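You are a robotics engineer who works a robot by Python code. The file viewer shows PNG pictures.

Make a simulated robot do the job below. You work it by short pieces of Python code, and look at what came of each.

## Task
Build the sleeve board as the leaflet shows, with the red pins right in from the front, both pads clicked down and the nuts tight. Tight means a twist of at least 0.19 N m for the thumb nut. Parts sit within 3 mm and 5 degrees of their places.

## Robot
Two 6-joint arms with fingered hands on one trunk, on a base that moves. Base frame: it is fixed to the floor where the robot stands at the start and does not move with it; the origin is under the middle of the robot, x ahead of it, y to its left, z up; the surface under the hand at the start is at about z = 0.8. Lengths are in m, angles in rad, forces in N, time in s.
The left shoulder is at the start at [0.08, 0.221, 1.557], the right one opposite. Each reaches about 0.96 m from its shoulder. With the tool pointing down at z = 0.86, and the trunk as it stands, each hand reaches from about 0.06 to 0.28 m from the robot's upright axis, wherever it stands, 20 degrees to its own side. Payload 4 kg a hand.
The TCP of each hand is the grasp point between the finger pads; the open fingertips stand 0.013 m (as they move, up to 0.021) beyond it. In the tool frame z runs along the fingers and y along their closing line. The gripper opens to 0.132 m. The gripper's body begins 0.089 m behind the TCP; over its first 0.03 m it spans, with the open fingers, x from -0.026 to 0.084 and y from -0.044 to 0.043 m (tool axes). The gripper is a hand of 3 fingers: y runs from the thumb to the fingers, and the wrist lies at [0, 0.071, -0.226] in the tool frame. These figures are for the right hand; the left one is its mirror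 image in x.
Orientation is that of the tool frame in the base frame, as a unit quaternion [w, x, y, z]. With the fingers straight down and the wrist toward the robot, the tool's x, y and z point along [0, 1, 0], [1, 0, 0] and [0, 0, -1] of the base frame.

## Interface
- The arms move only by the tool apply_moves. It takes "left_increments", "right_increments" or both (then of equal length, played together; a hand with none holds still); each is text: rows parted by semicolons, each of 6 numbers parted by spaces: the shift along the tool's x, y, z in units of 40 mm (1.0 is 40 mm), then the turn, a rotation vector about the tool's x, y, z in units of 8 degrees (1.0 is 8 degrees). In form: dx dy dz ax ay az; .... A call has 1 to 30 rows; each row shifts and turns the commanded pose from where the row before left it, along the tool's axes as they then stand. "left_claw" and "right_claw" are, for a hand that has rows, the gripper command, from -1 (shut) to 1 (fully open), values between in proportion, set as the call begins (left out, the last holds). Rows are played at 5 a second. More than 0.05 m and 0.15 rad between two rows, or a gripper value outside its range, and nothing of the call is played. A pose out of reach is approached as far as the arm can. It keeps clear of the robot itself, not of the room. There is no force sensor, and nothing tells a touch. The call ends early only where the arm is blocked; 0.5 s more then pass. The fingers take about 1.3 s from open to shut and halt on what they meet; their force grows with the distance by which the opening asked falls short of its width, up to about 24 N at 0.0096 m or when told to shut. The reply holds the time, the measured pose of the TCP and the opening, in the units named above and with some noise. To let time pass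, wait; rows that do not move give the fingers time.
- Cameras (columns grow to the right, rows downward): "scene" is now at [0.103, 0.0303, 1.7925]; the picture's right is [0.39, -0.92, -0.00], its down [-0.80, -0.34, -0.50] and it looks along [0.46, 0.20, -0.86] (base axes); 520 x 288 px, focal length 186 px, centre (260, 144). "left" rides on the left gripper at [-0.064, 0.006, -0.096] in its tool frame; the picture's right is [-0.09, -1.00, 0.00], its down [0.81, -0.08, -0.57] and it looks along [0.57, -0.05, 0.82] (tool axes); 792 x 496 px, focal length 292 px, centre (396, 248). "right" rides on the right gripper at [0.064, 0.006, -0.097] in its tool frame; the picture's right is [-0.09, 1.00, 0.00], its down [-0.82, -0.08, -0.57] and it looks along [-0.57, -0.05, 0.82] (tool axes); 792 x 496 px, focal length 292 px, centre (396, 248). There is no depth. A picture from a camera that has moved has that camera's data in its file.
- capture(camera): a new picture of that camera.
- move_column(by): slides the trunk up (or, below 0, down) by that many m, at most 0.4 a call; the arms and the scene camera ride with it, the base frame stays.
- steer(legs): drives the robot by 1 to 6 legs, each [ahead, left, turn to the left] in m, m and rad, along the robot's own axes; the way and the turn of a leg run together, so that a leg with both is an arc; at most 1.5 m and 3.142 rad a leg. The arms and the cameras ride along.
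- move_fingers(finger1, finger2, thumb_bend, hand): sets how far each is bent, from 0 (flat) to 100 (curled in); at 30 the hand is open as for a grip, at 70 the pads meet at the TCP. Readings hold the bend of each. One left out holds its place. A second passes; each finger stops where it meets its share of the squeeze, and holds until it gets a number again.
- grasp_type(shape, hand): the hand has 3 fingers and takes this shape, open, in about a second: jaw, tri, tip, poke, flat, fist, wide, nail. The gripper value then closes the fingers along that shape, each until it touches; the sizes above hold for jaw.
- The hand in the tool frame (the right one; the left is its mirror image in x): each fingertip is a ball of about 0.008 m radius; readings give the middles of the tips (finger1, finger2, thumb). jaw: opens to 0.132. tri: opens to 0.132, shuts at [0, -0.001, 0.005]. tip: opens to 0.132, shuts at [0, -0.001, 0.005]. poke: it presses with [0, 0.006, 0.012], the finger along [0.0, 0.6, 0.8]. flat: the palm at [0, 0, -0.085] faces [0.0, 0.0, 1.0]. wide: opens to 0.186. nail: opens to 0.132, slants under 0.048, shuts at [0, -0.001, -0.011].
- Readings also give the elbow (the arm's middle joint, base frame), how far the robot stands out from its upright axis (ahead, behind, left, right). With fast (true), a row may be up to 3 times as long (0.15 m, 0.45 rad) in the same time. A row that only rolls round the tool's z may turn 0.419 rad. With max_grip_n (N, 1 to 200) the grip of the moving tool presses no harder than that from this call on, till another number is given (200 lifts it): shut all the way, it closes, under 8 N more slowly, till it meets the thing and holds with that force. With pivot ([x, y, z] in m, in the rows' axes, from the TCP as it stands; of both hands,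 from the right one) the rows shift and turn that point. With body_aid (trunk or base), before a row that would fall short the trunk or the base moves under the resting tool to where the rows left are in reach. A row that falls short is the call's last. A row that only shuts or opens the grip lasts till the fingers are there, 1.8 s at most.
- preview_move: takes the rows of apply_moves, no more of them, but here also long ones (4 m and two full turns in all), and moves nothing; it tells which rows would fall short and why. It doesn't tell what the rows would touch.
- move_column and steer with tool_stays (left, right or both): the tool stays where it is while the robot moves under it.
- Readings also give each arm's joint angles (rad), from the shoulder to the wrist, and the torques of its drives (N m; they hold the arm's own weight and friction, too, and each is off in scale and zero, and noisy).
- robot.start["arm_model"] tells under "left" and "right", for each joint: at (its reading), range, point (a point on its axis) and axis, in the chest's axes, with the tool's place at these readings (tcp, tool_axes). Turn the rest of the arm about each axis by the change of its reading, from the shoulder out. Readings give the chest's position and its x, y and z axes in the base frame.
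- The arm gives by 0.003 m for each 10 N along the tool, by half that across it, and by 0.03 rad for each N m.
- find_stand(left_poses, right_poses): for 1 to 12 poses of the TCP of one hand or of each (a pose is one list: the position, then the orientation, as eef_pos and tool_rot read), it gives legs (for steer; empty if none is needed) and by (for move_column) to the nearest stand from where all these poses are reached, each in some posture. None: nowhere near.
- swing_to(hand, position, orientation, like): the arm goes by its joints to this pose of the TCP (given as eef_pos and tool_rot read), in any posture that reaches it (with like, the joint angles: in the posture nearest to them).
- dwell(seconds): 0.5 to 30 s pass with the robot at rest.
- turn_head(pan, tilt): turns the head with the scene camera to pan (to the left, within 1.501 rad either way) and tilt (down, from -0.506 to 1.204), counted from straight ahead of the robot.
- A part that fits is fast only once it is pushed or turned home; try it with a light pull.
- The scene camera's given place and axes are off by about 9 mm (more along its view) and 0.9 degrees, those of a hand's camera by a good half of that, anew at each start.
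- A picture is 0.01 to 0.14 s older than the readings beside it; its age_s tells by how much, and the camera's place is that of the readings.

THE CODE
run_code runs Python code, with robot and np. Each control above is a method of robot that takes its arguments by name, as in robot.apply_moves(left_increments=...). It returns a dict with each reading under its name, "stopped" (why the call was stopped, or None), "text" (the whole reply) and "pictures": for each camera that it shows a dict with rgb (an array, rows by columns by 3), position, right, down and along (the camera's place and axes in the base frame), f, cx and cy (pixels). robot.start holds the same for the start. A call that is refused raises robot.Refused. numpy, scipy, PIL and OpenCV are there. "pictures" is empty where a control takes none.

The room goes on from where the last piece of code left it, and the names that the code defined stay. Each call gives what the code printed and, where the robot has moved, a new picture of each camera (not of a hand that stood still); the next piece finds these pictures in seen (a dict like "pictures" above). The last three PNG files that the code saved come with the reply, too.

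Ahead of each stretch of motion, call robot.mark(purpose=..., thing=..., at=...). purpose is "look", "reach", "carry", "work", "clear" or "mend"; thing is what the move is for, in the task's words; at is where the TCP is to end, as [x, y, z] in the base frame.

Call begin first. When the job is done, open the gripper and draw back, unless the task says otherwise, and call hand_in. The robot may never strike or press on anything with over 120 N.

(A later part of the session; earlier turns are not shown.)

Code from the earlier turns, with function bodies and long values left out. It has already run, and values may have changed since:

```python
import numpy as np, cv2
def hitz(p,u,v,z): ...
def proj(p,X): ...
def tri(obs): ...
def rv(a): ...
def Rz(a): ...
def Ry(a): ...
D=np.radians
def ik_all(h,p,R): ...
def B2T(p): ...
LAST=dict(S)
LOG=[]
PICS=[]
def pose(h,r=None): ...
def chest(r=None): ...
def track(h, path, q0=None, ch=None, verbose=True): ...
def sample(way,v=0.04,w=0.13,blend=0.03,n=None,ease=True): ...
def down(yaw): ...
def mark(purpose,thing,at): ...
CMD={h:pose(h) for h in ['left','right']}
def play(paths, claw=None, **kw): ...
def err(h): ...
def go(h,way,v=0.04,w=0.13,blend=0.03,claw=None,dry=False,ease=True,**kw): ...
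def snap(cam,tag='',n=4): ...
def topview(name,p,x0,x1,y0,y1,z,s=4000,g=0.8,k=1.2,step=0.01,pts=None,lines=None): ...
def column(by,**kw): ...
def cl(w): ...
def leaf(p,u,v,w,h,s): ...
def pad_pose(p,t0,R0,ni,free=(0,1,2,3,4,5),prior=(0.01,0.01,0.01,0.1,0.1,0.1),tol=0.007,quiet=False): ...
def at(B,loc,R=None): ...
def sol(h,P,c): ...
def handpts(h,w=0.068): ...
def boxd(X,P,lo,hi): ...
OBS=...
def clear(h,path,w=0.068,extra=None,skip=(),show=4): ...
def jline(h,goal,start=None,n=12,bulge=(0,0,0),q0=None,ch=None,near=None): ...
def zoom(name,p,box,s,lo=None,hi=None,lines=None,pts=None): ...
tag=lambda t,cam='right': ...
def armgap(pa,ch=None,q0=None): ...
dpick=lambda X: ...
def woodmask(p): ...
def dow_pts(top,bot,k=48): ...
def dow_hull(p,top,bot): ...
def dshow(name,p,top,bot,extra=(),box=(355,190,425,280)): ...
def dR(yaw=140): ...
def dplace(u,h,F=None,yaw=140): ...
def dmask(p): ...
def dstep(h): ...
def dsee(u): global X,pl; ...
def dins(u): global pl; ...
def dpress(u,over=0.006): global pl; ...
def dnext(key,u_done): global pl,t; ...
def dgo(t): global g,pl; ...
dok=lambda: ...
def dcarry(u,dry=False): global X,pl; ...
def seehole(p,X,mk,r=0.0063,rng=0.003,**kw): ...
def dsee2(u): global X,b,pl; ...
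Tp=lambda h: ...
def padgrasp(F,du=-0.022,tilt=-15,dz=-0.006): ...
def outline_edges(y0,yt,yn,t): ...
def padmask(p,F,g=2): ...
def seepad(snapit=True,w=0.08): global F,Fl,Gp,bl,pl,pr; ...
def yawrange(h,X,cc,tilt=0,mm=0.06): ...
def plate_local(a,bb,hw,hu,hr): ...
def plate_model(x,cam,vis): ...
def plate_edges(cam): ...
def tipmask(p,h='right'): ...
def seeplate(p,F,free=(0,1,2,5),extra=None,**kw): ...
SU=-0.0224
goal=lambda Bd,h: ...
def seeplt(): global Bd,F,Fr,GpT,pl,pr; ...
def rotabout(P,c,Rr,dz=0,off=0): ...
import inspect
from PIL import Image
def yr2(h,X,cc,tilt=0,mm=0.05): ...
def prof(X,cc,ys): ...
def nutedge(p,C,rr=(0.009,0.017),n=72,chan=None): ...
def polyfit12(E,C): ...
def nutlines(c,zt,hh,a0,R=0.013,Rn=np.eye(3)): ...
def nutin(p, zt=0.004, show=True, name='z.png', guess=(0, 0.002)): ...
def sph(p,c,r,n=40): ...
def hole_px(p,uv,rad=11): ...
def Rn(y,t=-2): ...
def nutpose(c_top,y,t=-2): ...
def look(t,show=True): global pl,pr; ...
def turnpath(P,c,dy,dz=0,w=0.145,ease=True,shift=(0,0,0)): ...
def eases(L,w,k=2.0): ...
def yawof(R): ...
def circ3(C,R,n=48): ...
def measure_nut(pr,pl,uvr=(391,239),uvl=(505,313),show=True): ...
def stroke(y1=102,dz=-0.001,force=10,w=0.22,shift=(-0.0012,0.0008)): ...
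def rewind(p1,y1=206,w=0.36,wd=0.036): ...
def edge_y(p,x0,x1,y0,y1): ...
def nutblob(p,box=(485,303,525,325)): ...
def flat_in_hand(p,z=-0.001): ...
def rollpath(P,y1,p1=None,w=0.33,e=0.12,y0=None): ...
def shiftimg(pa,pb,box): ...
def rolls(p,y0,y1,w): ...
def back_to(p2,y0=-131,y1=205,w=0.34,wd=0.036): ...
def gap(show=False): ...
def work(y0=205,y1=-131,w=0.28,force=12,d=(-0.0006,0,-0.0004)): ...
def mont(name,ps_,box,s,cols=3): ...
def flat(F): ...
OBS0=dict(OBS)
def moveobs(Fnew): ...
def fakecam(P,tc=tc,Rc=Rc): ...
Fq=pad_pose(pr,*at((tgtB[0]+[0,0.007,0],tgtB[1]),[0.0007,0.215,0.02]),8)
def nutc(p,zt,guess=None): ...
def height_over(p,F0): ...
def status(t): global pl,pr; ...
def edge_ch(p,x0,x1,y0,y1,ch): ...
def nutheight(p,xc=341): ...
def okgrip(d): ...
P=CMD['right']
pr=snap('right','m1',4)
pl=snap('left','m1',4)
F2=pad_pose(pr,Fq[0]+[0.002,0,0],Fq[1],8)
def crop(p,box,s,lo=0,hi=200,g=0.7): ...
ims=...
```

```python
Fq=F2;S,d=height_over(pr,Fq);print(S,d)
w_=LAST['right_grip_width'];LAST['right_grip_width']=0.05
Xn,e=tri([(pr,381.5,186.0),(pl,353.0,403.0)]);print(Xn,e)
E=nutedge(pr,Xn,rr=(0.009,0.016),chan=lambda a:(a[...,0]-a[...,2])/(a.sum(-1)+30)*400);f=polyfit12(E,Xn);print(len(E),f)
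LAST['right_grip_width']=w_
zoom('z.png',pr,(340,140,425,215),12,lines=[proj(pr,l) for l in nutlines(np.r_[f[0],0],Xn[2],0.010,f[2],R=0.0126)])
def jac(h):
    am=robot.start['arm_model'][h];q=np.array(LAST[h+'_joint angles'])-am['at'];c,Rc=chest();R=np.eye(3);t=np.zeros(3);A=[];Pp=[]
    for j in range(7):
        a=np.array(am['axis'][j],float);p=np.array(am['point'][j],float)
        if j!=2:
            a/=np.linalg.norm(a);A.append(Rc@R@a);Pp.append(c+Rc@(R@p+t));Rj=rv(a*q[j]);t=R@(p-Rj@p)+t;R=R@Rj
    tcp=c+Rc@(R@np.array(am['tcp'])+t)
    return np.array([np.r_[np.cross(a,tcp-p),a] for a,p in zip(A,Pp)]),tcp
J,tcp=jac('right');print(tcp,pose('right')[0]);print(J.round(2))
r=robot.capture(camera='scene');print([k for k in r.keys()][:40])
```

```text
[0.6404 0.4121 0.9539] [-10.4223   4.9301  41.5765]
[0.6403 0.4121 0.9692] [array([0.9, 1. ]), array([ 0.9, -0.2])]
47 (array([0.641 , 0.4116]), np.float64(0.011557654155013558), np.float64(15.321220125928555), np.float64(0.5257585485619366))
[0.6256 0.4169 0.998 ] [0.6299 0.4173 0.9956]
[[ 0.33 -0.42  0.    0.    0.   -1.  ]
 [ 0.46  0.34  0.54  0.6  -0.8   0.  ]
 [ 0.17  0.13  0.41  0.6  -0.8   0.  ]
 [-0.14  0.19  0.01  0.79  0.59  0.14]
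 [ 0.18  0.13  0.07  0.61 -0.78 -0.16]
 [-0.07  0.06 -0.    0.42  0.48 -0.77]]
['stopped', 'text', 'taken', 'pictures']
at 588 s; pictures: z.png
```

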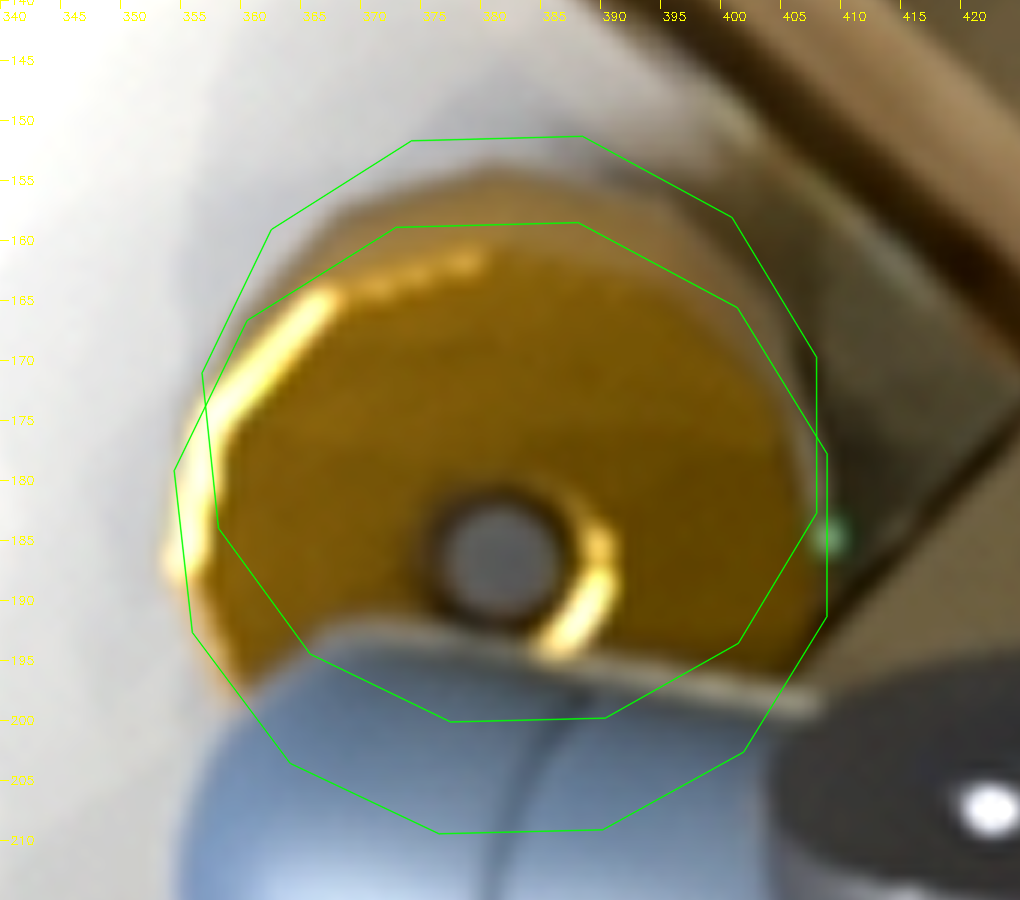

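```python
Pg=(np.array([0.6398,0.4126,0.9688]),down(-86))
mark('work','thumb nut',Pg[0])
P=CMD['right']
way=[(Pg[0]+[0,0,0.024],down(-96)),(Pg[0]+[0,0,0.012],down(-86)),Pg]
pa=[P]+sample([P]+way,0.008,0.14,0.006);track('right',pa)
play({'right':pa},{'right':cl(0.038)},max_grip_n=200);err('right')
S,d=status('T0');tq0=np.array(LAST['right_joint torques']);tl0=np.array(LAST['left_joint torques'])
C,a,n,e=nutc(pr,S[2]+0.014,S);print(C,a,n,e,(pr['tool'][1].T@(C-pr['tool'][0])*1e3).round(1))
zoom('z.png',pr,(300,160,480,300),6,lines=[proj(pr,l) for l in nutlines(C,C[2],0.010,a,R=0.0126)]);zoom('z2.png',pl,(290,370,460,440),8)
```

```text
right n 10 unreach 0 min margin 0.12 max jump 0.17 end [-0.52  0.36  0.    1.21  0.65 -1.28  1.93]
right at [0.6402 0.4129 0.9697] meas-cmd mm [0.4 0.3 0.9] deg [-0.22  0.14 -0.25] w 0.0368 q [-0.525, 0.351, 0.0, 1.236, 0.637, -1.29, 1.951]
T0 clock 591.6 meas-cmd [0.4 0.3 0.9] w 0.0368 tq [1.89, 21.61, -0.15, 10.04, 0.59, 0.52, 0.29] Ltq [-0.1, 9.63, -1.54, 5.36, -0.52, -0.38, -0.18] 
   stud [0.64   0.4121 0.9533] TCP-stud [ 0.5  0.7 16.4] tips [[0.0115, 0.0273, 0.0059], [-0.0117, 0.0271, 0.005], [0.0001, -0.0274, 0.0042]]
[0.6398 0.4125 0.9673] 28.15148066826982 40 0.06347131965004672 [-0.6  0.2  2.4]
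at 592 s; pictures: scene, right, z.png, z2.png
```

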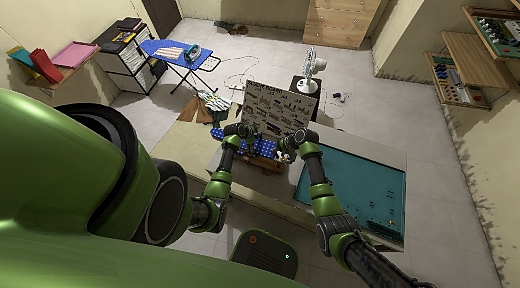

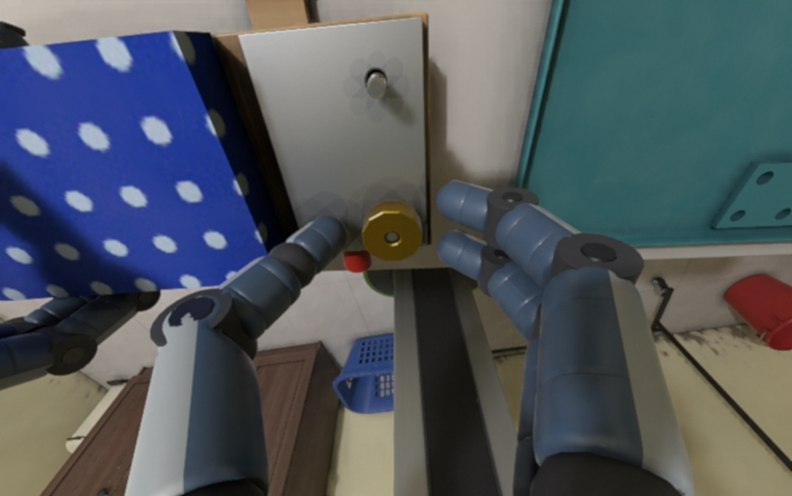

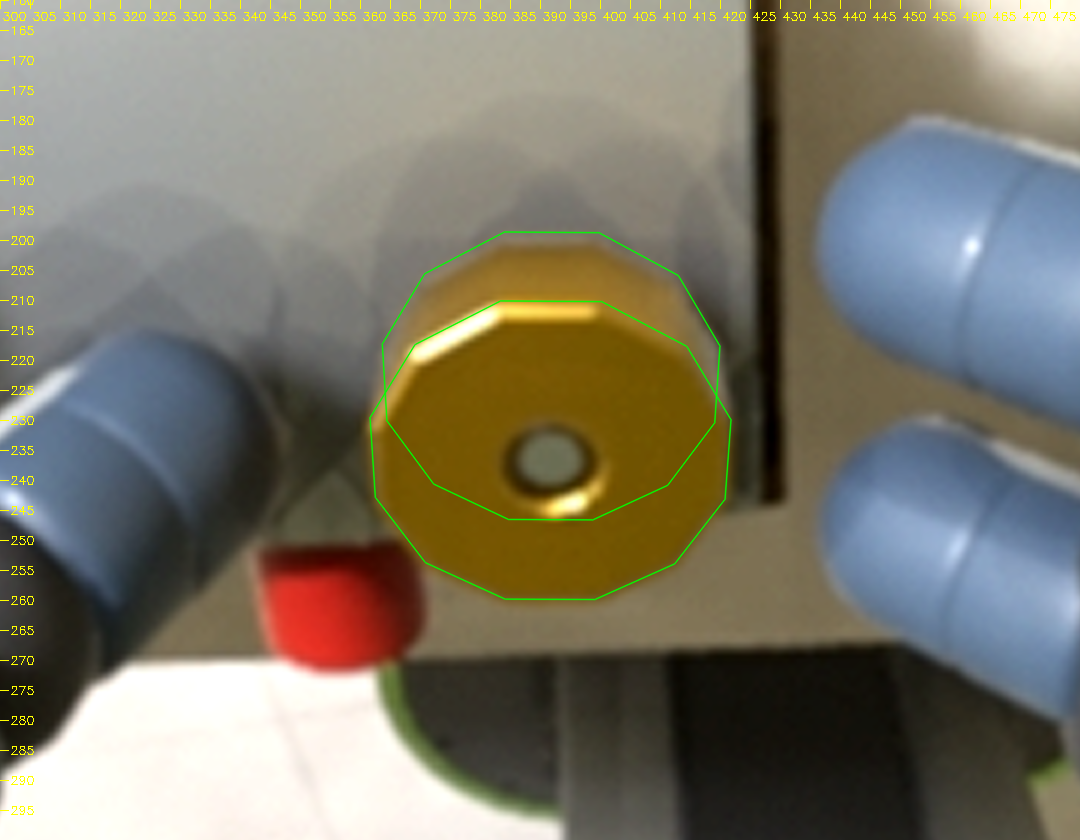

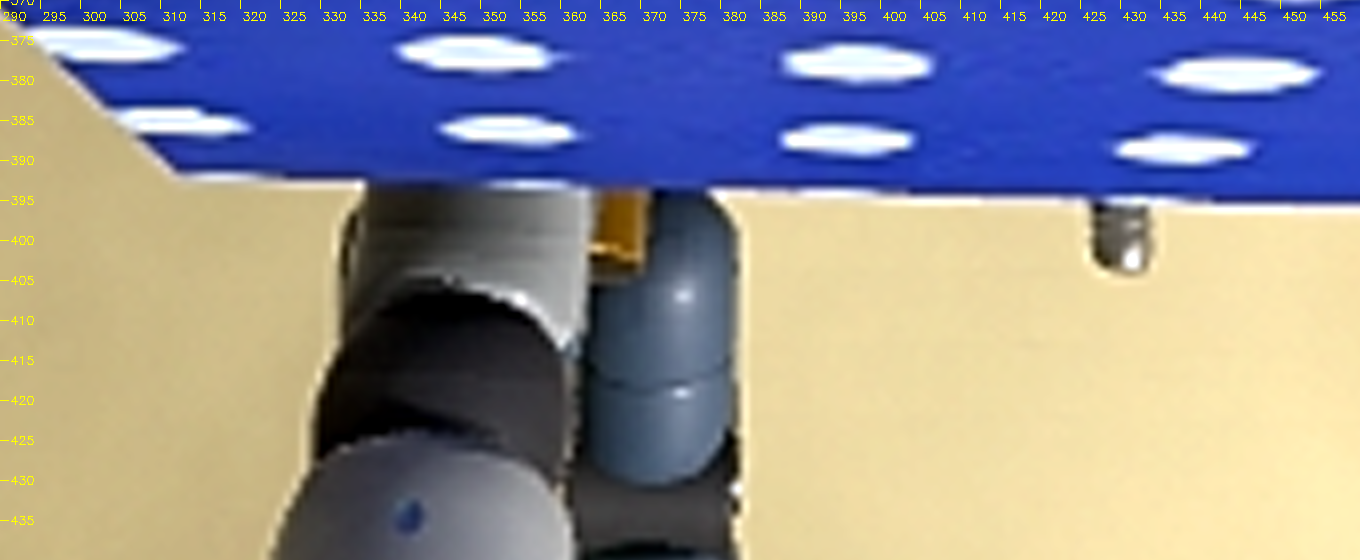

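```python
def wrench(tq,tq0,h='right'):
    J,_=jac(h);d=(np.array(tq)-np.array(tq0))[[0,1,3,4,5,6]];sg=np.array([0.6,1.5,0.8,0.12,0.1,0.05]);pri=np.array([8,8,8,0.08,0.08,1.0])
    A=np.vstack([J/sg[:,None],np.diag(1/pri)]);x=np.linalg.lstsq(A,np.r_[d/sg,np.zeros(6)],rcond=None)[0];sd=np.sqrt(np.diag(np.linalg.inv(A.T@A)))
    print('   force',x[:3].round(1),'clockwise torque %.2f +- %.2f'%(-x[5],sd[5]));return x
def nutstate(t,zt=None):
    S,d=status(t);C,a,n,e=nutc(pr,S[2]+0.014 if zt is None else zt,S);y=yawof(pr['tool'][1]);yc=yawof(CMD['right'][1])
    print('   flat %.1f in hand %.1f  nut in tool'%(a,(a-y+15)%30-15),(pr['tool'][1].T@(C-pr['tool'][0])*1e3).round(1),'yaw meas-cmd %.2f'%(y-yc),'res %.2f n %d'%(e,n))
    zoom('z.png',pr,(300,160,480,300),6,lines=[proj(pr,nutlines(C,C[2],0.010,a,R=0.0126)[0])]);return a
P=CMD['right'];p1=P[0]+[-0.0003,-0.0002,-0.0006]
play({'right':[P,(p1,P[1]),(p1,P[1])]},{'right':cl(0.005)});nutstate('T1');wrench(LAST['right_joint torques'],tq0);tq1=np.array(LAST['right_joint torques'])
play({'right':[(p1,down(-93)),(p1,down(-100))]});nutstate('T2');wrench(LAST['right_joint torques'],tq0);wrench(LAST['right_joint torques'],tq1)
```

```text
T1 clock 593.1 meas-cmd [1.2 0.6 2.3] w 0.0127 tq [4.06, 17.89, -0.11, 9.8, -0.66, 0.18, 0.29] Ltq [0.35, 9.56, -1.53, 5.23, -0.79, -0.22, -0.33] 
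   stud [0.6403 0.4111 0.9546] TCP-stud [ 0.3  2.  16. ] tips [[0.0121, 0.0135, 0.0047], [-0.012, 0.0143, 0.0059], [-0.0001, -0.0162, 0.0043]]
   flat 1.3 in hand -2.4  nut in tool [-0.4  1.4  2. ] yaw meas-cmd -0.32 res 0.08 n 25
   force [ 0.8 -5.1 -1.7] clockwise torque 0.06 +- 0.07
T2 clock 594.1 meas-cmd [0.8 0.6 2.7] w 0.013 tq [2.89, 16.53, -0.04, 9.74, -0.48, 0.29, 0.73] Ltq [0.53, 9.68, -1.5, 5.57, -0.66, -0.25, -0.26] 
   stud [0.6392 0.411  0.9546] TCP-stud [ 0.9  1.9 16.4] tips [[0.0121, 0.0135, 0.0047], [-0.0118, 0.0151, 0.0047], [-0.0001, -0.0162, 0.0043]]
   flat 26.9 in hand 6.3  nut in tool [-1.   1.7  2.4] yaw meas-cmd 0.68 res 0.11 n 21
   force [-0.4 -4.  -2.9] clockwise torque 0.62 +- 0.07
   force [-1.   1.3 -1.5] clockwise torque 0.44 +- 0.07
at 594 s; pictures: scene, right, z.png
```

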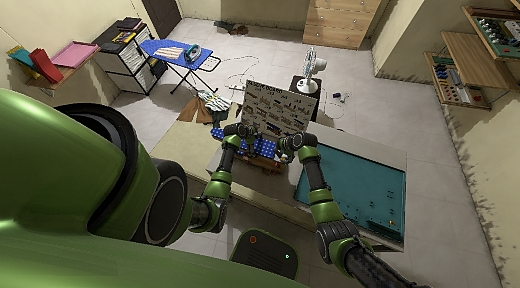

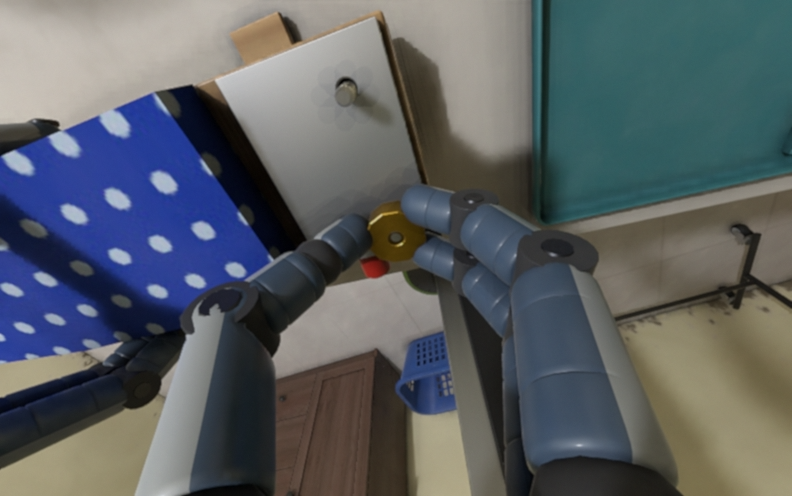

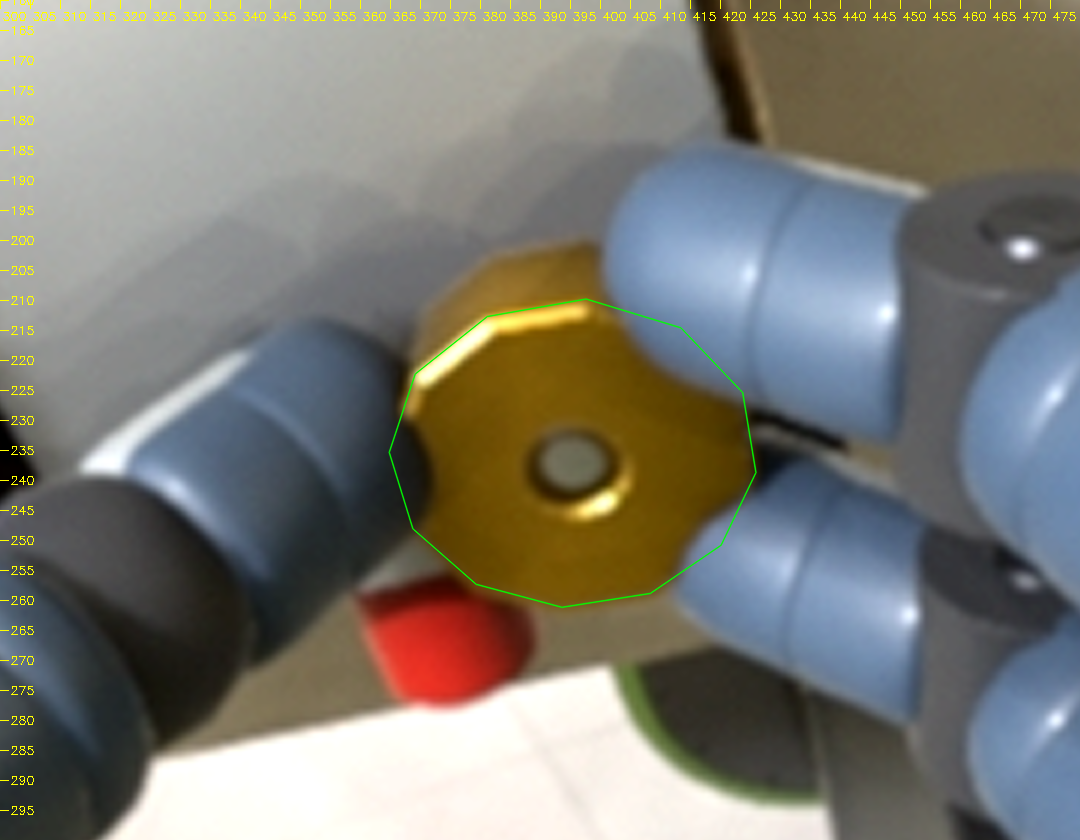

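```python
NB=np.array([0.5975,-0.1912,0.818])
c=[]
for i,p in enumerate(PICS):
    if p['cam']=='scene': continue
    if (NB-p['position'])@p['along']<0.03: continue
    uv=proj(p,NB)
    if 20<uv[0]<772 and 20<uv[1]<476: c.append((round(float(np.linalg.norm(p['position']-NB)),3),i,p['tag'],p['cam'],uv.round().tolist(),(p['position']-NB).round(2).tolist()))
for x in sorted(c)[:24]: print(x)
```

```text
(0.162, 147, 'at panel', 'right', [519.0, 89.0], [0.06, 0.02, 0.15])
(0.162, 148, 'panel gripped', 'right', [514.0, 88.0], [0.06, 0.02, 0.15])
(0.186, 187, 'at pin 3', 'right', [334.0, 174.0], [-0.1, -0.01, 0.16])
(0.188, 133, 'at pin 2', 'right', [266.0, 150.0], [-0.1, 0.03, 0.16])
(0.189, 134, 'pin 2 gripped', 'right', [266.0, 150.0], [-0.1, 0.03, 0.16])
(0.192, 207, 'at pin 4', 'right', [393.0, 194.0], [-0.1, -0.05, 0.16])
(0.196, 284, 'plate lifted', 'right', [755.0, 164.0], [0.15, -0.05, 0.12])
(0.198, 149, 'panel lifted', 'right', [485.0, 104.0], [0.06, 0.02, 0.19])
(0.2, 109, 'at pin', 'right', [187.0, 118.0], [-0.1, 0.07, 0.16])
(0.2, 110, 'pin gripped', 'right', [187.0, 118.0], [-0.1, 0.07, 0.16])
(0.209, 281, 'above plate', 'right', [726.0, 121.0], [0.15, -0.05, 0.14])
(0.21, 145, 'pre panel', 'right', [502.0, 102.0], [0.06, 0.02, 0.2])
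(0.21, 246, 'at dowel', 'left', [772.0, 323.0], [0.02, 0.19, 0.1])
(0.213, 132, 'pre pin 2', 'right', [279.0, 121.0], [-0.1, 0.03, 0.19])
(0.215, 205, 'pre pin 4', 'right', [392.0, 169.0], [-0.1, -0.05, 0.19])
(0.216, 186, 'pre pin 3', 'right', [340.0, 143.0], [-0.1, -0.01, 0.19])
(0.217, 223, 'parked over plate', 'right', [537.0, 60.0], [0.02, -0.08, 0.2])
(0.218, 240, 'at dowel', 'left', [691.0, 375.0], [0.06, 0.19, 0.09])
(0.226, 108, 'pre pin', 'right', [216.0, 100.0], [-0.1, 0.07, 0.19])
(0.226, 245, 'above dowel', 'left', [725.0, 277.0], [0.01, 0.19, 0.12])
(0.231, 239, 'above dowel', 'left', [652.0, 318.0], [0.05, 0.19, 0.13])
(0.231, 249, 'dowel 6 held', 'left', [704.0, 268.0], [0.02, 0.19, 0.13])
(0.231, 250, 'dowel 6 held', 'left', [704.0, 268.0], [0.02, 0.19, 0.13])
(0.232, 247, 'dowel lifted', 'left', [704.0, 268.0], [0.02, 0.19, 0.13])
at 594 s; pictures: none, as the robot has not moved
```

```python
ims=[]
for i in (149,281,223):
    p=PICS[i];u,v=proj(p,NB).astype(int);x0=max(0,min(792-180,u-90));y0=max(0,v-70)
    ims.append(crop(p,(x0,y0,x0+180,y0+140),4,lo=0,hi=170))
ims.append(crop(PICS[245],(612,207,792,347),4,lo=0,hi=170))
Image.fromarray(np.vstack([np.hstack(ims[:2]),np.hstack(ims[2:])])).save('z.png')
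a=topview(None,PICS[223],0.54,0.69,-0.26,-0.12,0.818,s=5000);b=topview(None,PICS[149],0.54,0.69,-0.26,-0.12,0.818,s=5000)
Image.fromarray(np.hstack([a,b])).save('z2.png')
a=topview(None,PICS[223],0.54,0.69,-0.26,-0.12,0.842,s=5000);b=topview(None,PICS[149],0.54,0.69,-0.26,-0.12,0.842,s=5000)
Image.fromarray(np.hstack([a,b])).save('z3.png')
```

```text
at 594 s; pictures: z.png, z2.png, z3.png
```

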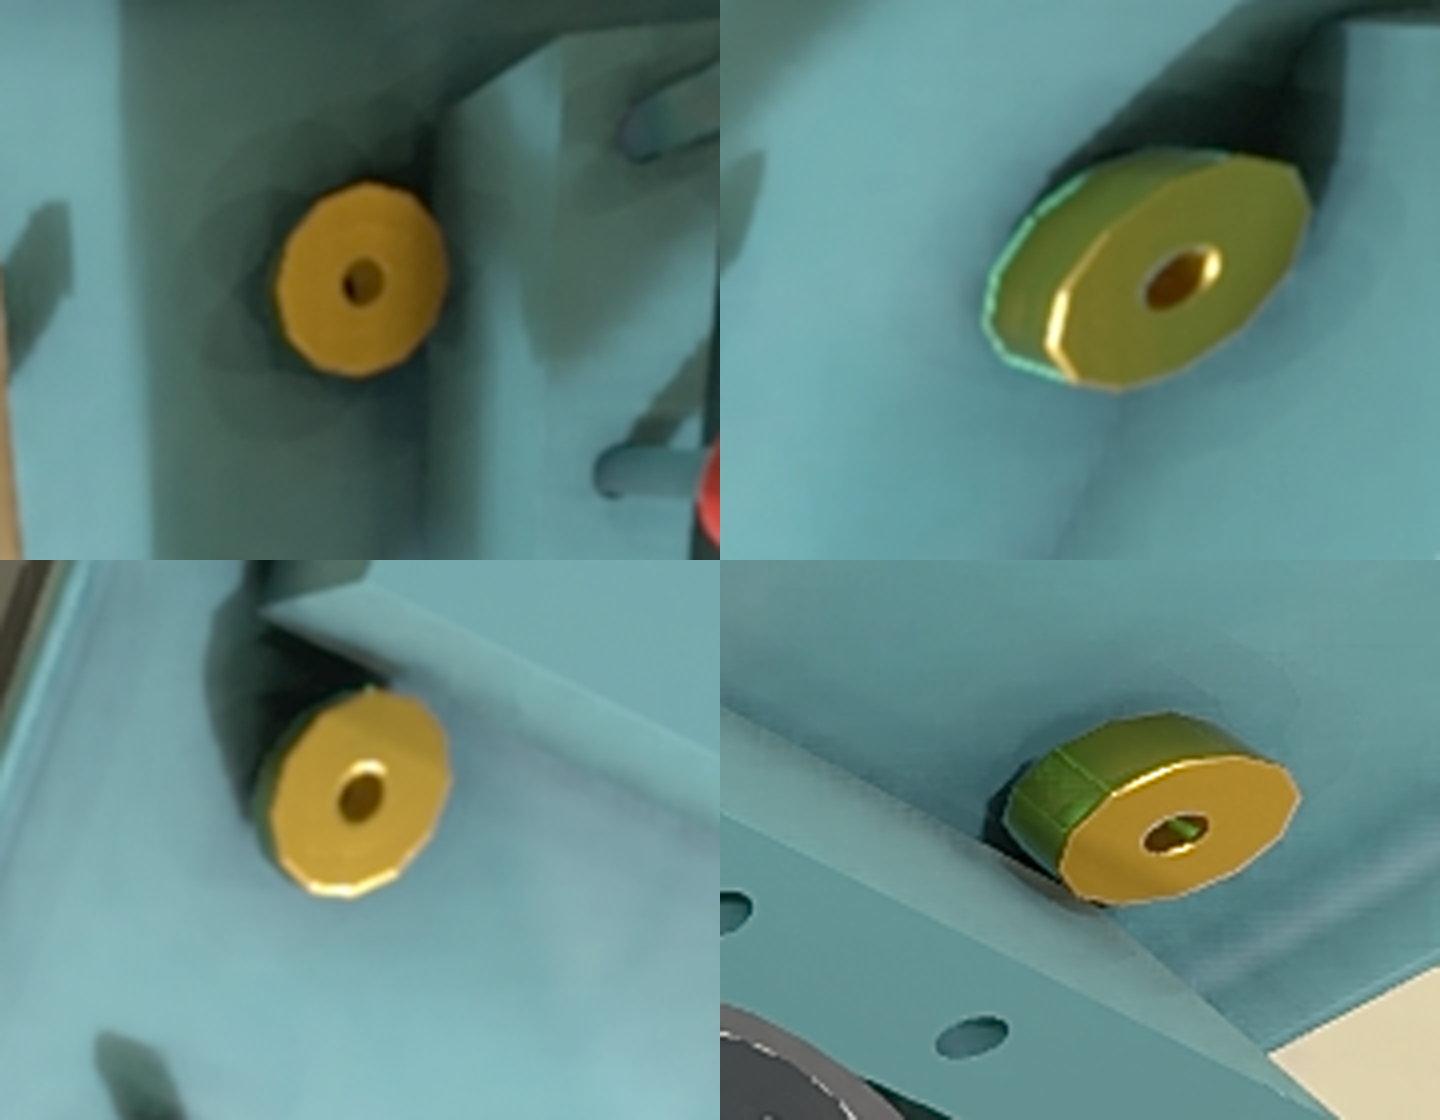

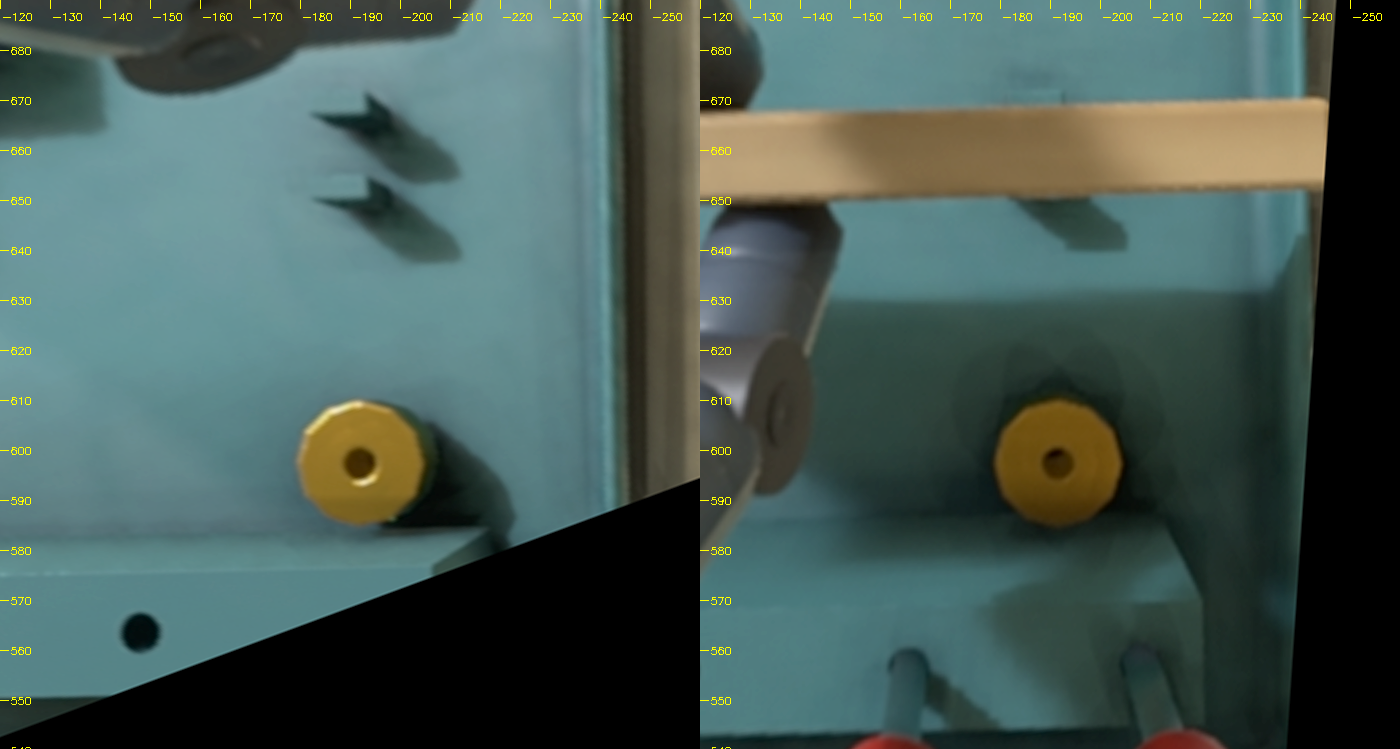

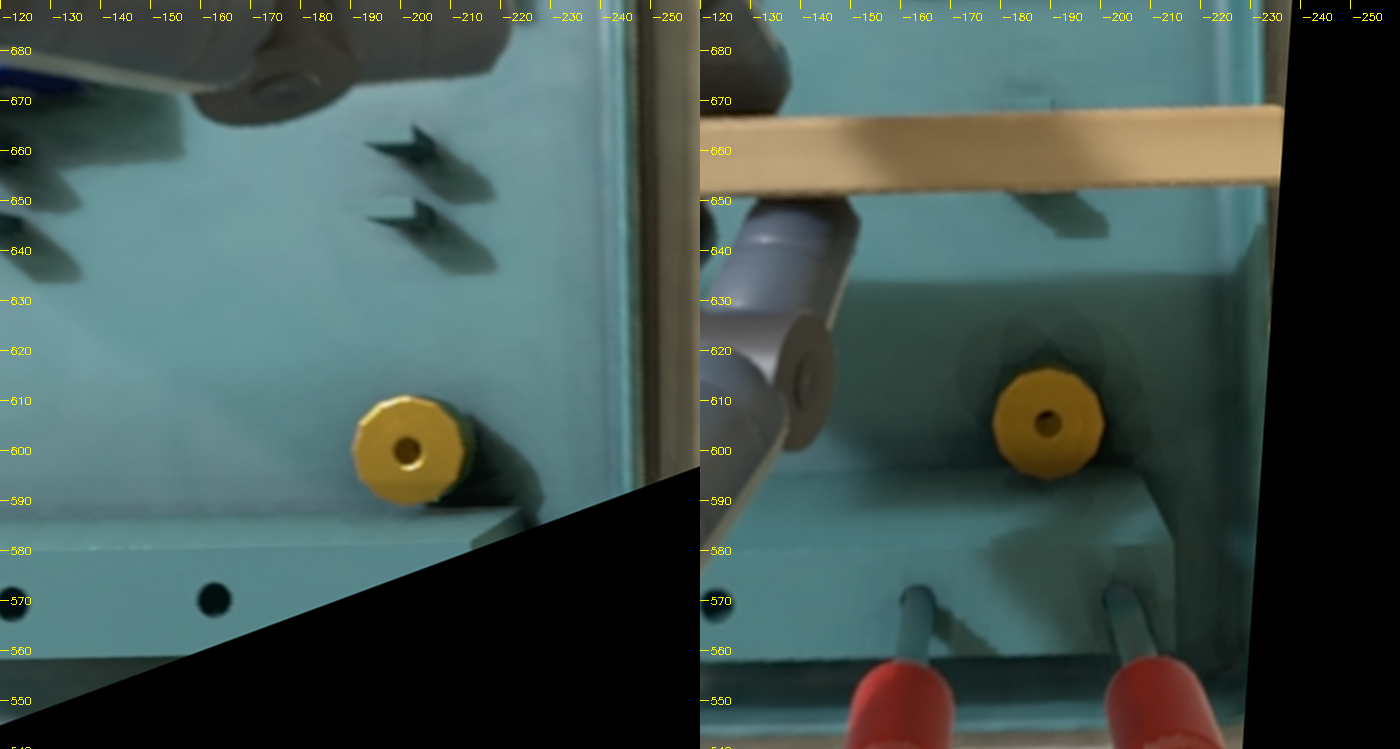

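```python
H=handpts('right',0.030);print((H*1e3).round(0))
NB=np.array([0.5976,-0.1916,0.818])
RK=(np.array([0.5815,-0.2145,0.804]),Rz(D(0.73)))
OBS['rack']=(RK,(-0.023,0,0),(0,0.145,0.038));OBS['rrim']=((np.zeros(3),np.eye(3)),(0.5,-0.243,0.80),(0.9,-0.235,0.817))
OBS['peg']=((np.zeros(3),np.eye(3)),(0.649,-0.196,0.80),(0.672,-0.180,0.822))
OBS0.update({k:OBS[k] for k in ()})
def gapto(P,H,k):
    X=P[0]+H[:,:3]@P[1].T;F,lo,hi=OBS[k];return (boxd(X,F,lo,hi)-H[:,3]).min()
res=[]
for yaw in list(range(60,101,4))+list(range(256,300,4)):
  for lean in (0,4,8):
    R=Ry(D(-lean))@down(yaw)
    R=R if R[0,2]<=0 else Ry(D(lean))@down(yaw)
    for dl in (0,0.002,0.0035,0.005):
        xd=R[:,0]*np.sign(R[0,0]);P=(np.r_[NB[:2]+dl*xd[:2],0.8205+0.0002*lean],R)
        res.append((yaw,lean,dl,round(gapto(P,H,'rack')*1e3,1),round(gapto(P,H,'rrim')*1e3,1)))
for lean in (0,4,8):
  for dl in (0,0.002,0.0035,0.005):
    r=[x for x in res if x[1]==lean and x[2]==dl];print(lean,dl,sorted(r,key=lambda x:-x[3])[:2],sorted([x for x in r if x[0]>180],key=lambda x:-x[3])[:1])
```

```text
[[  12.   23.    5.    9.]
 [  13.   33.  -14.   11.]
 [  13.   43.  -35.   14.]
 [  13.   36.  -62.   15.]
 [  13.   30.  -85.   15.]
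 [ -12.   23.    5.    9.]
 [ -13.   33.  -14.   11.]
 [ -13.   43.  -35.   14.]
 [ -13.   36.  -62.   15.]
 [ -13.   30.  -85.   15.]
 [   0.  -23.    5.    9.]
 [   0.  -33.  -14.   11.]
 [   0.  -43.  -35.   14.]
 [   0.  -36.  -62.   15.]
 [   0.  -30.  -85.   15.]
 [   0.    0. -115.   35.]
 [   0.   20. -130.   40.]
 [   0.  -15. -115.   30.]
 [   0.   40. -170.   42.]
 [   0.   71. -226.   55.]
 [  64.    6. -104.   22.]
 [  40.    0. -110.   22.]]
0 0 [(76, 0, 0, np.float64(1.0), np.float64(9.9)), (280, 0, 0, np.float64(-0.5), np.float64(8.5))] [(280, 0, 0, np.float64(-0.5), np.float64(8.5))]
0 0.002 [(76, 0, 0.002, np.float64(2.9), np.float64(9.6)), (280, 0, 0.002, np.float64(1.4), np.float64(8.7))] [(280, 0, 0.002, np.float64(1.4), np.float64(8.7))]
0 0.0035 [(76, 0, 0.0035, np.float64(4.2), np.float64(9.4)), (280, 0, 0.0035, np.float64(2.8), np.float64(8.8))] [(280, 0, 0.0035, np.float64(2.8), np.float64(8.8))]
0 0.005 [(76, 0, 0.005, np.float64(5.6), np.float64(9.2)), (280, 0, 0.005, np.float64(4.2), np.float64(8.9))] [(280, 0, 0.005, np.float64(4.2), np.float64(8.9))]
4 0 [(76, 4, 0, np.float64(1.2), np.float64(11.0)), (72, 4, 0, np.float64(-0.3), np.float64(11.5))] [(280, 4, 0, np.float64(-0.8), np.float64(9.7))]
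4 0.002 [(76, 4, 0.002, np.float64(3.1), np.float64(10.7)), (72, 4, 0.002, np.float64(1.6), np.float64(11.1))] [(280, 4, 0.002, np.float64(1.0), np.float64(9.8))]
4 0.0035 [(76, 4, 0.0035, np.float64(4.6), np.float64(10.6)), (72, 4, 0.0035, np.float64(3.0), np.float64(10.9))] [(280, 4, 0.0035, np.float64(2.5), np.float64(9.9))]
4 0.005 [(76, 4, 0.005, np.float64(6.1), np.float64(10.4)), (80, 4, 0.005, np.float64(4.5), np.float64(10.2))] [(280, 4, 0.005, np.float64(3.9), np.float64(10.0))]
8 0 [(76, 8, 0, np.float64(0.9), np.float64(12.1)), (284, 8, 0, np.float64(-0.2), np.float64(9.2))] [(284, 8, 0, np.float64(-0.2), np.float64(9.2))]
8 0.002 [(76, 8, 0.002, np.float64(2.8), np.float64(11.6)), (284, 8, 0.002, np.float64(1.8), np.float64(9.7))] [(284, 8, 0.002, np.float64(1.8), np.float64(9.7))]
8 0.0035 [(76, 8, 0.0035, np.float64(4.3), np.float64(11.3)), (284, 8, 0.0035, np.float64(3.2), np.float64(10.1))] [(284, 8, 0.0035, np.float64(3.2), np.float64(10.1))]
8 0.005 [(76, 8, 0.005, np.float64(5.7), np.float64(10.9)), (284, 8, 0.005, np.float64(4.7), np.float64(10.4))] [(284, 8, 0.005, np.float64(4.7), np.float64(10.4))]
at 594 s; pictures: none, as the robot has not moved
```

```python
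BdN=at(flat(Fq),[-0.0007,-0.215,-0.02]);S2=at(BdN,[0.027,SU,0.003])[0];print(S2)
keep={k:OBS[k] for k in('rack','rrim','peg')};moveobs(BdN);OBS.update(keep)
c0,Rc0=chest();print(c0)
def span(X,dz,y0=206):
    out=[]
    for y in np.arange(y0,0,-2):
        s=[(q,g) for q,g in ik_all('right',Rc0.T@(X-c0-[0,0,dz]),Rc0.T@down(y)) if q[3]>0 and q[5]<0]
        if not s or s[0][0][3]<0.42 or s[0][0][5]<-1.95 or s[0][0][6]<-2.93:
            if out: break
            continue
        out.append((y,s[0][0]))
    return (out[0][0],out[-1][0],out[-1][1].round(2)) if out else None
for dz in np.arange(-0.11,-0.03,0.01):
    print(round(c0[2]+dz,3),span(np.r_[S2[:2],0.9695],dz),sol('right',(np.r_[NB[:2],0.819],down(75)),c0+[0,0,dz]),sol('left',CMD['left'],c0+[0,0,dz]))
```

```text
[0.6942 0.4154 0.9539]
[0.1278 0.3067 1.5689]
1.459 (np.int64(202), np.int64(102), array([-0.69,  0.72,  0.  ,  0.94, -0.66, -1.95, -1.24])) [([0.47, 0.23, 0.0, 1.28, -0.7, -1.39, -1.69], 0.62), ([0.47, 0.23, 0.0, 1.28, 2.44, 1.39, 1.45], 0.42)] [([0.27, 0.05, 0.0, 1.82, 0.45, -1.24, 2.99], 0.01), ([0.27, 0.05, 0.0, 1.82, -2.7, 1.24, -0.15], 0.17)]
1.469 (np.int64(202), np.int64(98), array([-0.69,  0.74,  0.  ,  0.87, -0.63, -1.95, -1.15])) [([0.47, 0.23, 0.0, 1.24, -0.7, -1.37, -1.67], 0.64), ([0.47, 0.23, 0.0, 1.24, 2.44, 1.37, 1.47], 0.42)] [([0.27, 0.05, 0.0, 1.79, 0.45, -1.22, 2.98], 0.02), ([0.27, 0.05, 0.0, 1.79, -2.69, 1.22, -0.16], 0.17)]
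1.479 (np.int64(204), np.int64(94), array([-0.68,  0.76,  0.  ,  0.8 , -0.6 , -1.95, -1.07])) [([0.47, 0.24, 0.0, 1.2, -0.71, -1.34, -1.65], 0.67), ([0.47, 0.24, 0.0, 1.2, 2.44, 1.34, 1.5], 0.43)] [([0.27, 0.04, 0.0, 1.77, 0.45, -1.19, 2.97], 0.04), ([0.27, 0.04, 0.0, 1.77, -2.69, 1.19, -0.18], 0.18)]
1.489 (np.int64(204), np.int64(90), array([-0.68,  0.79,  0.  ,  0.72, -0.57, -1.94, -0.98])) [([0.47, 0.25, 0.0, 1.16, -0.71, -1.32, -1.62], 0.69), ([0.47, 0.25, 0.0, 1.16, 2.43, 1.32, 1.52], 0.43)] [([0.27, 0.04, 0.0, 1.74, 0.46, -1.17, 2.95], 0.05), ([0.27, 0.04, 0.0, 1.74, -2.68, 1.17, -0.19], 0.18)]
1.499 (np.int64(204), np.int64(76), array([-0.66,  0.88,  0.  ,  0.51, -0.44, -1.95, -0.71])) [([0.47, 0.26, 0.0, 1.12, -0.72, -1.29, -1.6], 0.72), ([0.47, 0.26, 0.0, 1.12, 2.42, 1.29, 1.54], 0.44)] [([0.27, 0.04, 0.0, 1.72, 0.47, -1.14, 2.94], 0.06), ([0.27, 0.04, 0.0, 1.72, -2.68, 1.14, -0.2], 0.19)]
1.509 (np.int64(204), np.int64(76), array([-0.66,  0.92,  0.  ,  0.42, -0.43, -1.89, -0.68])) [([0.47, 0.27, 0.0, 1.07, -0.72, -1.26, -1.58], 0.74), ([0.47, 0.27, 0.0, 1.07, 2.42, 1.26, 1.57], 0.44)] [([0.27, 0.03, 0.0, 1.69, 0.47, -1.11, 2.92], 0.08), ([0.27, 0.03, 0.0, 1.69, -2.67, 1.11, -0.22], 0.19)]
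1.519 (np.int64(204), np.int64(84), array([-0.67,  0.88,  0.  ,  0.45, -0.5 , -1.84, -0.8 ])) [([0.47, 0.28, 0.0, 1.02, -0.73, -1.24, -1.55], 0.77), ([0.47, 0.28, 0.0, 1.02, 2.41, 1.24, 1.59], 0.45)] [([0.27, 0.03, 0.0, 1.66, 0.48, -1.09, 2.91], 0.09), ([0.27, 0.03, 0.0, 1.66, -2.66, 1.09, -0.23], 0.2)]
1.529 (np.int64(204), np.int64(88), array([-0.68,  0.88,  0.  ,  0.42, -0.52, -1.78, -0.84])) [([0.47, 0.3, 0.0, 0.97, -0.74, -1.21, -1.52], 0.8), ([0.47, 0.3, 0.0, 0.97, 2.4, 1.21, 1.62], 0.46)] [([0.27, 0.03, 0.0, 1.63, 0.49, -1.06, 2.89], 0.11), ([0.27, 0.03, 0.0, 1.63, -2.66, 1.06, -0.25], 0.21)]
at 594 s; pictures: none, as the robot has not moved
```

```python
P=CMD['right']
up1=(P[0]+[0,0,0.03],down(-94))
HB=(np.array([0.603,-0.192,0.930]),down(75))
w=jline('right',HB,start=(up1[0]+[0,-0.01,0.01],down(-88)),bulge=(0,0,0.03),n=14,near=np.array([0.47,0.25,0,1.1,-0.72,-1.3,-1.6]))
way=[up1,(up1[0]+[0,-0.01,0.01],down(-88))]+w
pa=[P]+sample([P]+way,0.04,0.145,0.02);o=track('right',pa);clear('right',pa[3:],w=0.034);print(len(pa))
print([round(float(np.degrees(np.arccos(-x[1][2,2])))) for x in pa])
print([x[0].round(3).tolist() for x in pa[:8]])
armgap({'left':[CMD['left']]*len(pa),'right':pa})
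```

```text
right n 28 unreach 0 min margin 0.55 max jump 0.19 end [ 0.47  0.24  0.    1.27 -0.7  -1.39 -1.68]
clear [('studs', 25, 0.0, 10), ('top', 45, 0.5, 10), ('ten0', 52, 0.0, 10), ('h2', 55, 0.0, 10)]
28
[0, 0, 0, 6, 13, 19, 25, 31, 36, 41, 45, 48, 51, 52, 53, 52, 51, 49, 46, 42, 38, 33, 27, 21, 15, 8, 3, 0]
[[0.64, 0.412, 0.968], [0.64, 0.412, 0.984], [0.639, 0.406, 1.004], [0.638, 0.38, 1.009], [0.636, 0.353, 1.011], [0.635, 0.325, 1.011], [0.633, 0.297, 1.012], [0.631, 0.269, 1.011]]
arm gap mm [ 80  80  89 112 136 161 187 214 243 266 283 299 312 321 322 322 322 322 322 322 322 322 322 322 322 322 322 322]
at 594 s; pictures: none, as the robot has not moved
```

```python
mark('clear','thumb nut',up1[0])
play({'right':pa[:3]},{'right':cl(0.032)})
pl=snap('left','A done',4);pr=snap('right','A done',3);zoom('z2.png',pl,(290,370,460,440),8)
mark('reach','thumb nut',[NB[0]+0.002,NB[1],0.8195])
play({'right':pa[3:]});err('right')
r=column(-0.064,tool_stays='left');print(r['stopped'],chest()[0]);err('right');err('left');print(LAST['left_joint torques'],LAST['left_grip_width'])
pr=snap('right','nutB above',4)
topview('z.png',pr,0.55,0.66,-0.26,-0.13,0.818,s=7000)
```

```text
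right at [ 0.6028 -0.1937  0.9349] meas-cmd mm [-0.2 -1.7  4.9] deg [ 0.06  0.22 -0.24] w 0.0327 q [0.478, 0.236, 0.0, 1.293, -0.691, -1.407, -1.703]
None [0.1279 0.3053 1.5075]
right at [ 0.603  -0.1947  0.8698] meas-cmd mm [-0.  -2.7  3.8] deg [ 0.03  0.11 -0.13] w 0.0327 q [0.478, 0.236, 0.0, 1.286, -0.691, -1.4, -1.696]
left at [0.6555 0.5558 0.9407] meas-cmd mm [-0. -2.  2.] deg [ 0.33 -0.09  0.19] w 0.0756 q [0.253, 0.028, 0.0, 1.714, 0.461, -1.122, 2.939]
[-1.54, 9.69, -1.55, 5.58, 0.29, -0.53, 0.02] 0.0756
at 603 s; pictures: scene, right, z2.png, z.png
```

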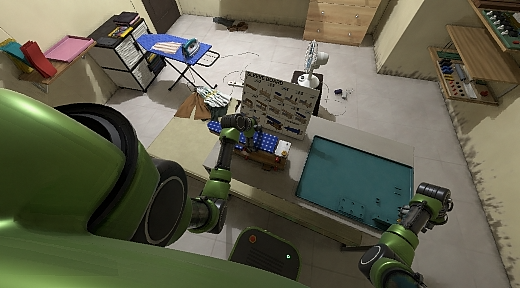

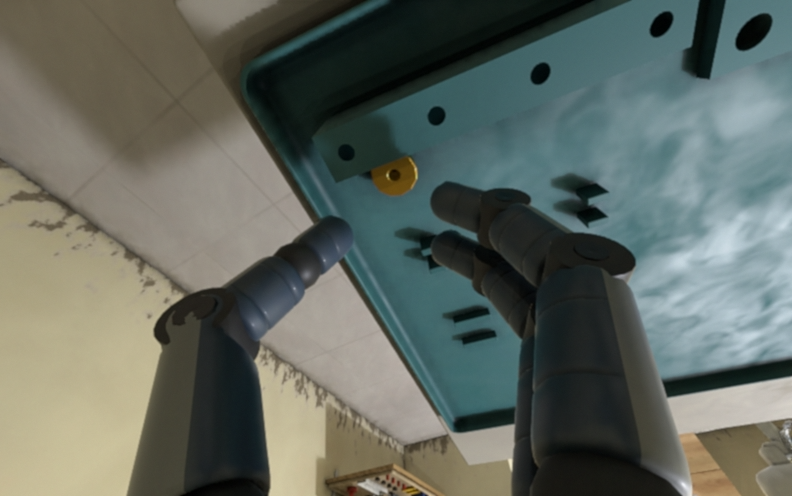

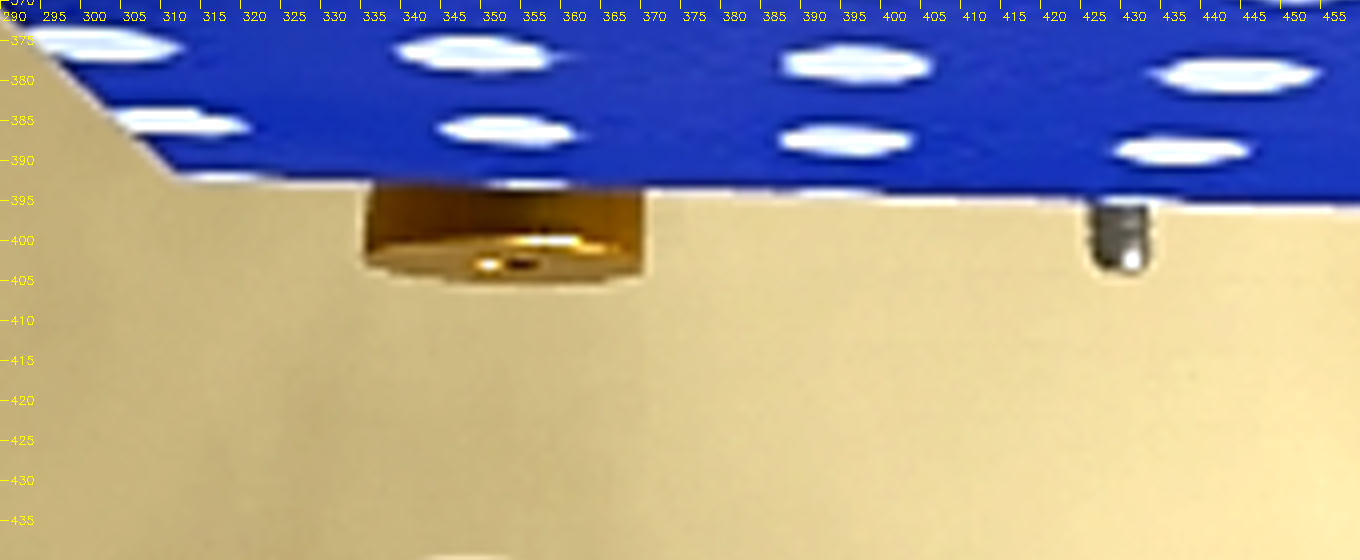

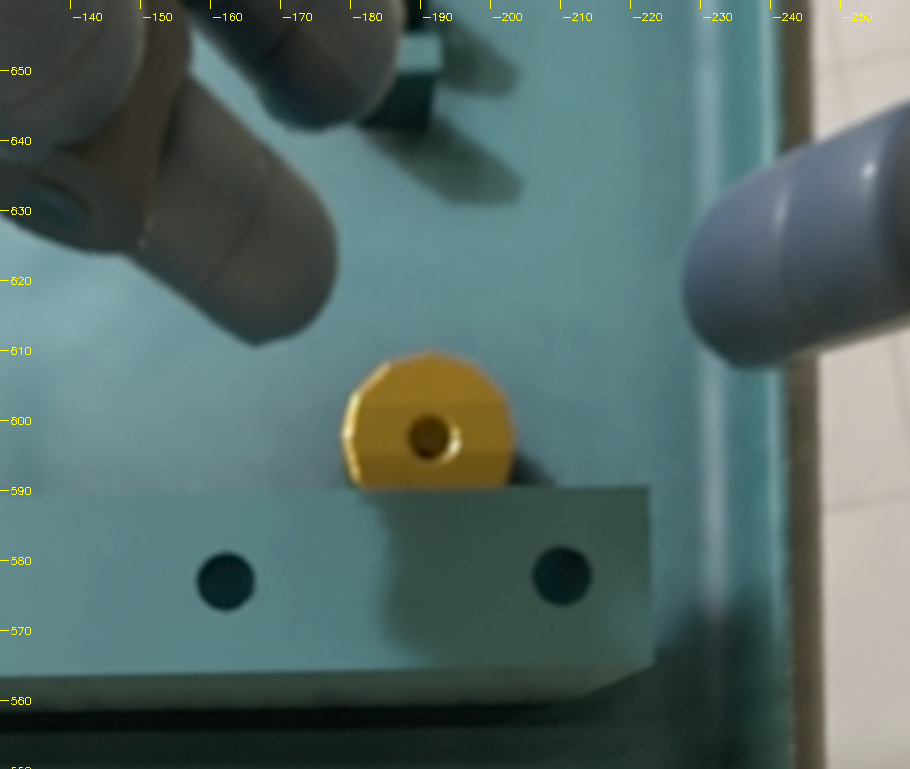

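```python
print(hitz(pr,336,183,0.842),hitz(pr,*hole_px(pr,(394.5,175),rad=8),0.818))
NB=np.array([0.5977,-0.1912,0.818]);R=down(75)
tm=np.r_[NB[:2],0.8195]+R@np.array([-0.0025,-0.0005,0]);print(tm)
off=np.array([0.0,-0.0022,0.0033])
H=handpts('right',0.032);print(gapto((tm,R),H,'rack'),gapto((tm,R),H,'rrim'),gapto((tm,R),H,'peg'))
go('right',[(tm-off+[0.001,0,0.030],R),(tm-off+[0.0005,0,0.014],R)],v=0.010,blend=0.005)
pr=snap('right','nutB near',4)
Pt=pr['tool'];h=hole_px(pr,proj(pr,NB),rad=9);C=hitz(pr,*h,0.818);print(h,C,(Pt[1].T@(C-Pt[0])*1e3).round(1),LAST['right_joint torques'])
zoom('z.png',pr,(290,140,490,300),6,lo=0,hi=170)
```

```text
[ 0.5833 -0.2143  0.842 ] [ 0.5974 -0.1911  0.818 ]
[ 0.6    -0.1923  0.8195]
0.003147071566852077 0.008457042480905664 0.023158740949760476
right n 6 unreach 0 min margin 0.63 max jump 0.03 end [ 0.47  0.26  0.    1.13 -0.71 -1.3  -1.6 ]
right at [ 0.6017 -0.193   0.8339] meas-cmd mm [ 1.2 -2.9  3.7] deg [ 0.03  0.11 -0.13] w 0.0327 q [0.476, 0.253, 0.0, 1.154, -0.707, -1.312, -1.62]
[391.115 207.632] [ 0.5966 -0.1914  0.818 ] [ 5.5  0.4 16.2] [1.97, 18.22, -0.02, 9.7, -0.9, 0.38, 0.34]
at 605 s; pictures: scene, right, z.png
```

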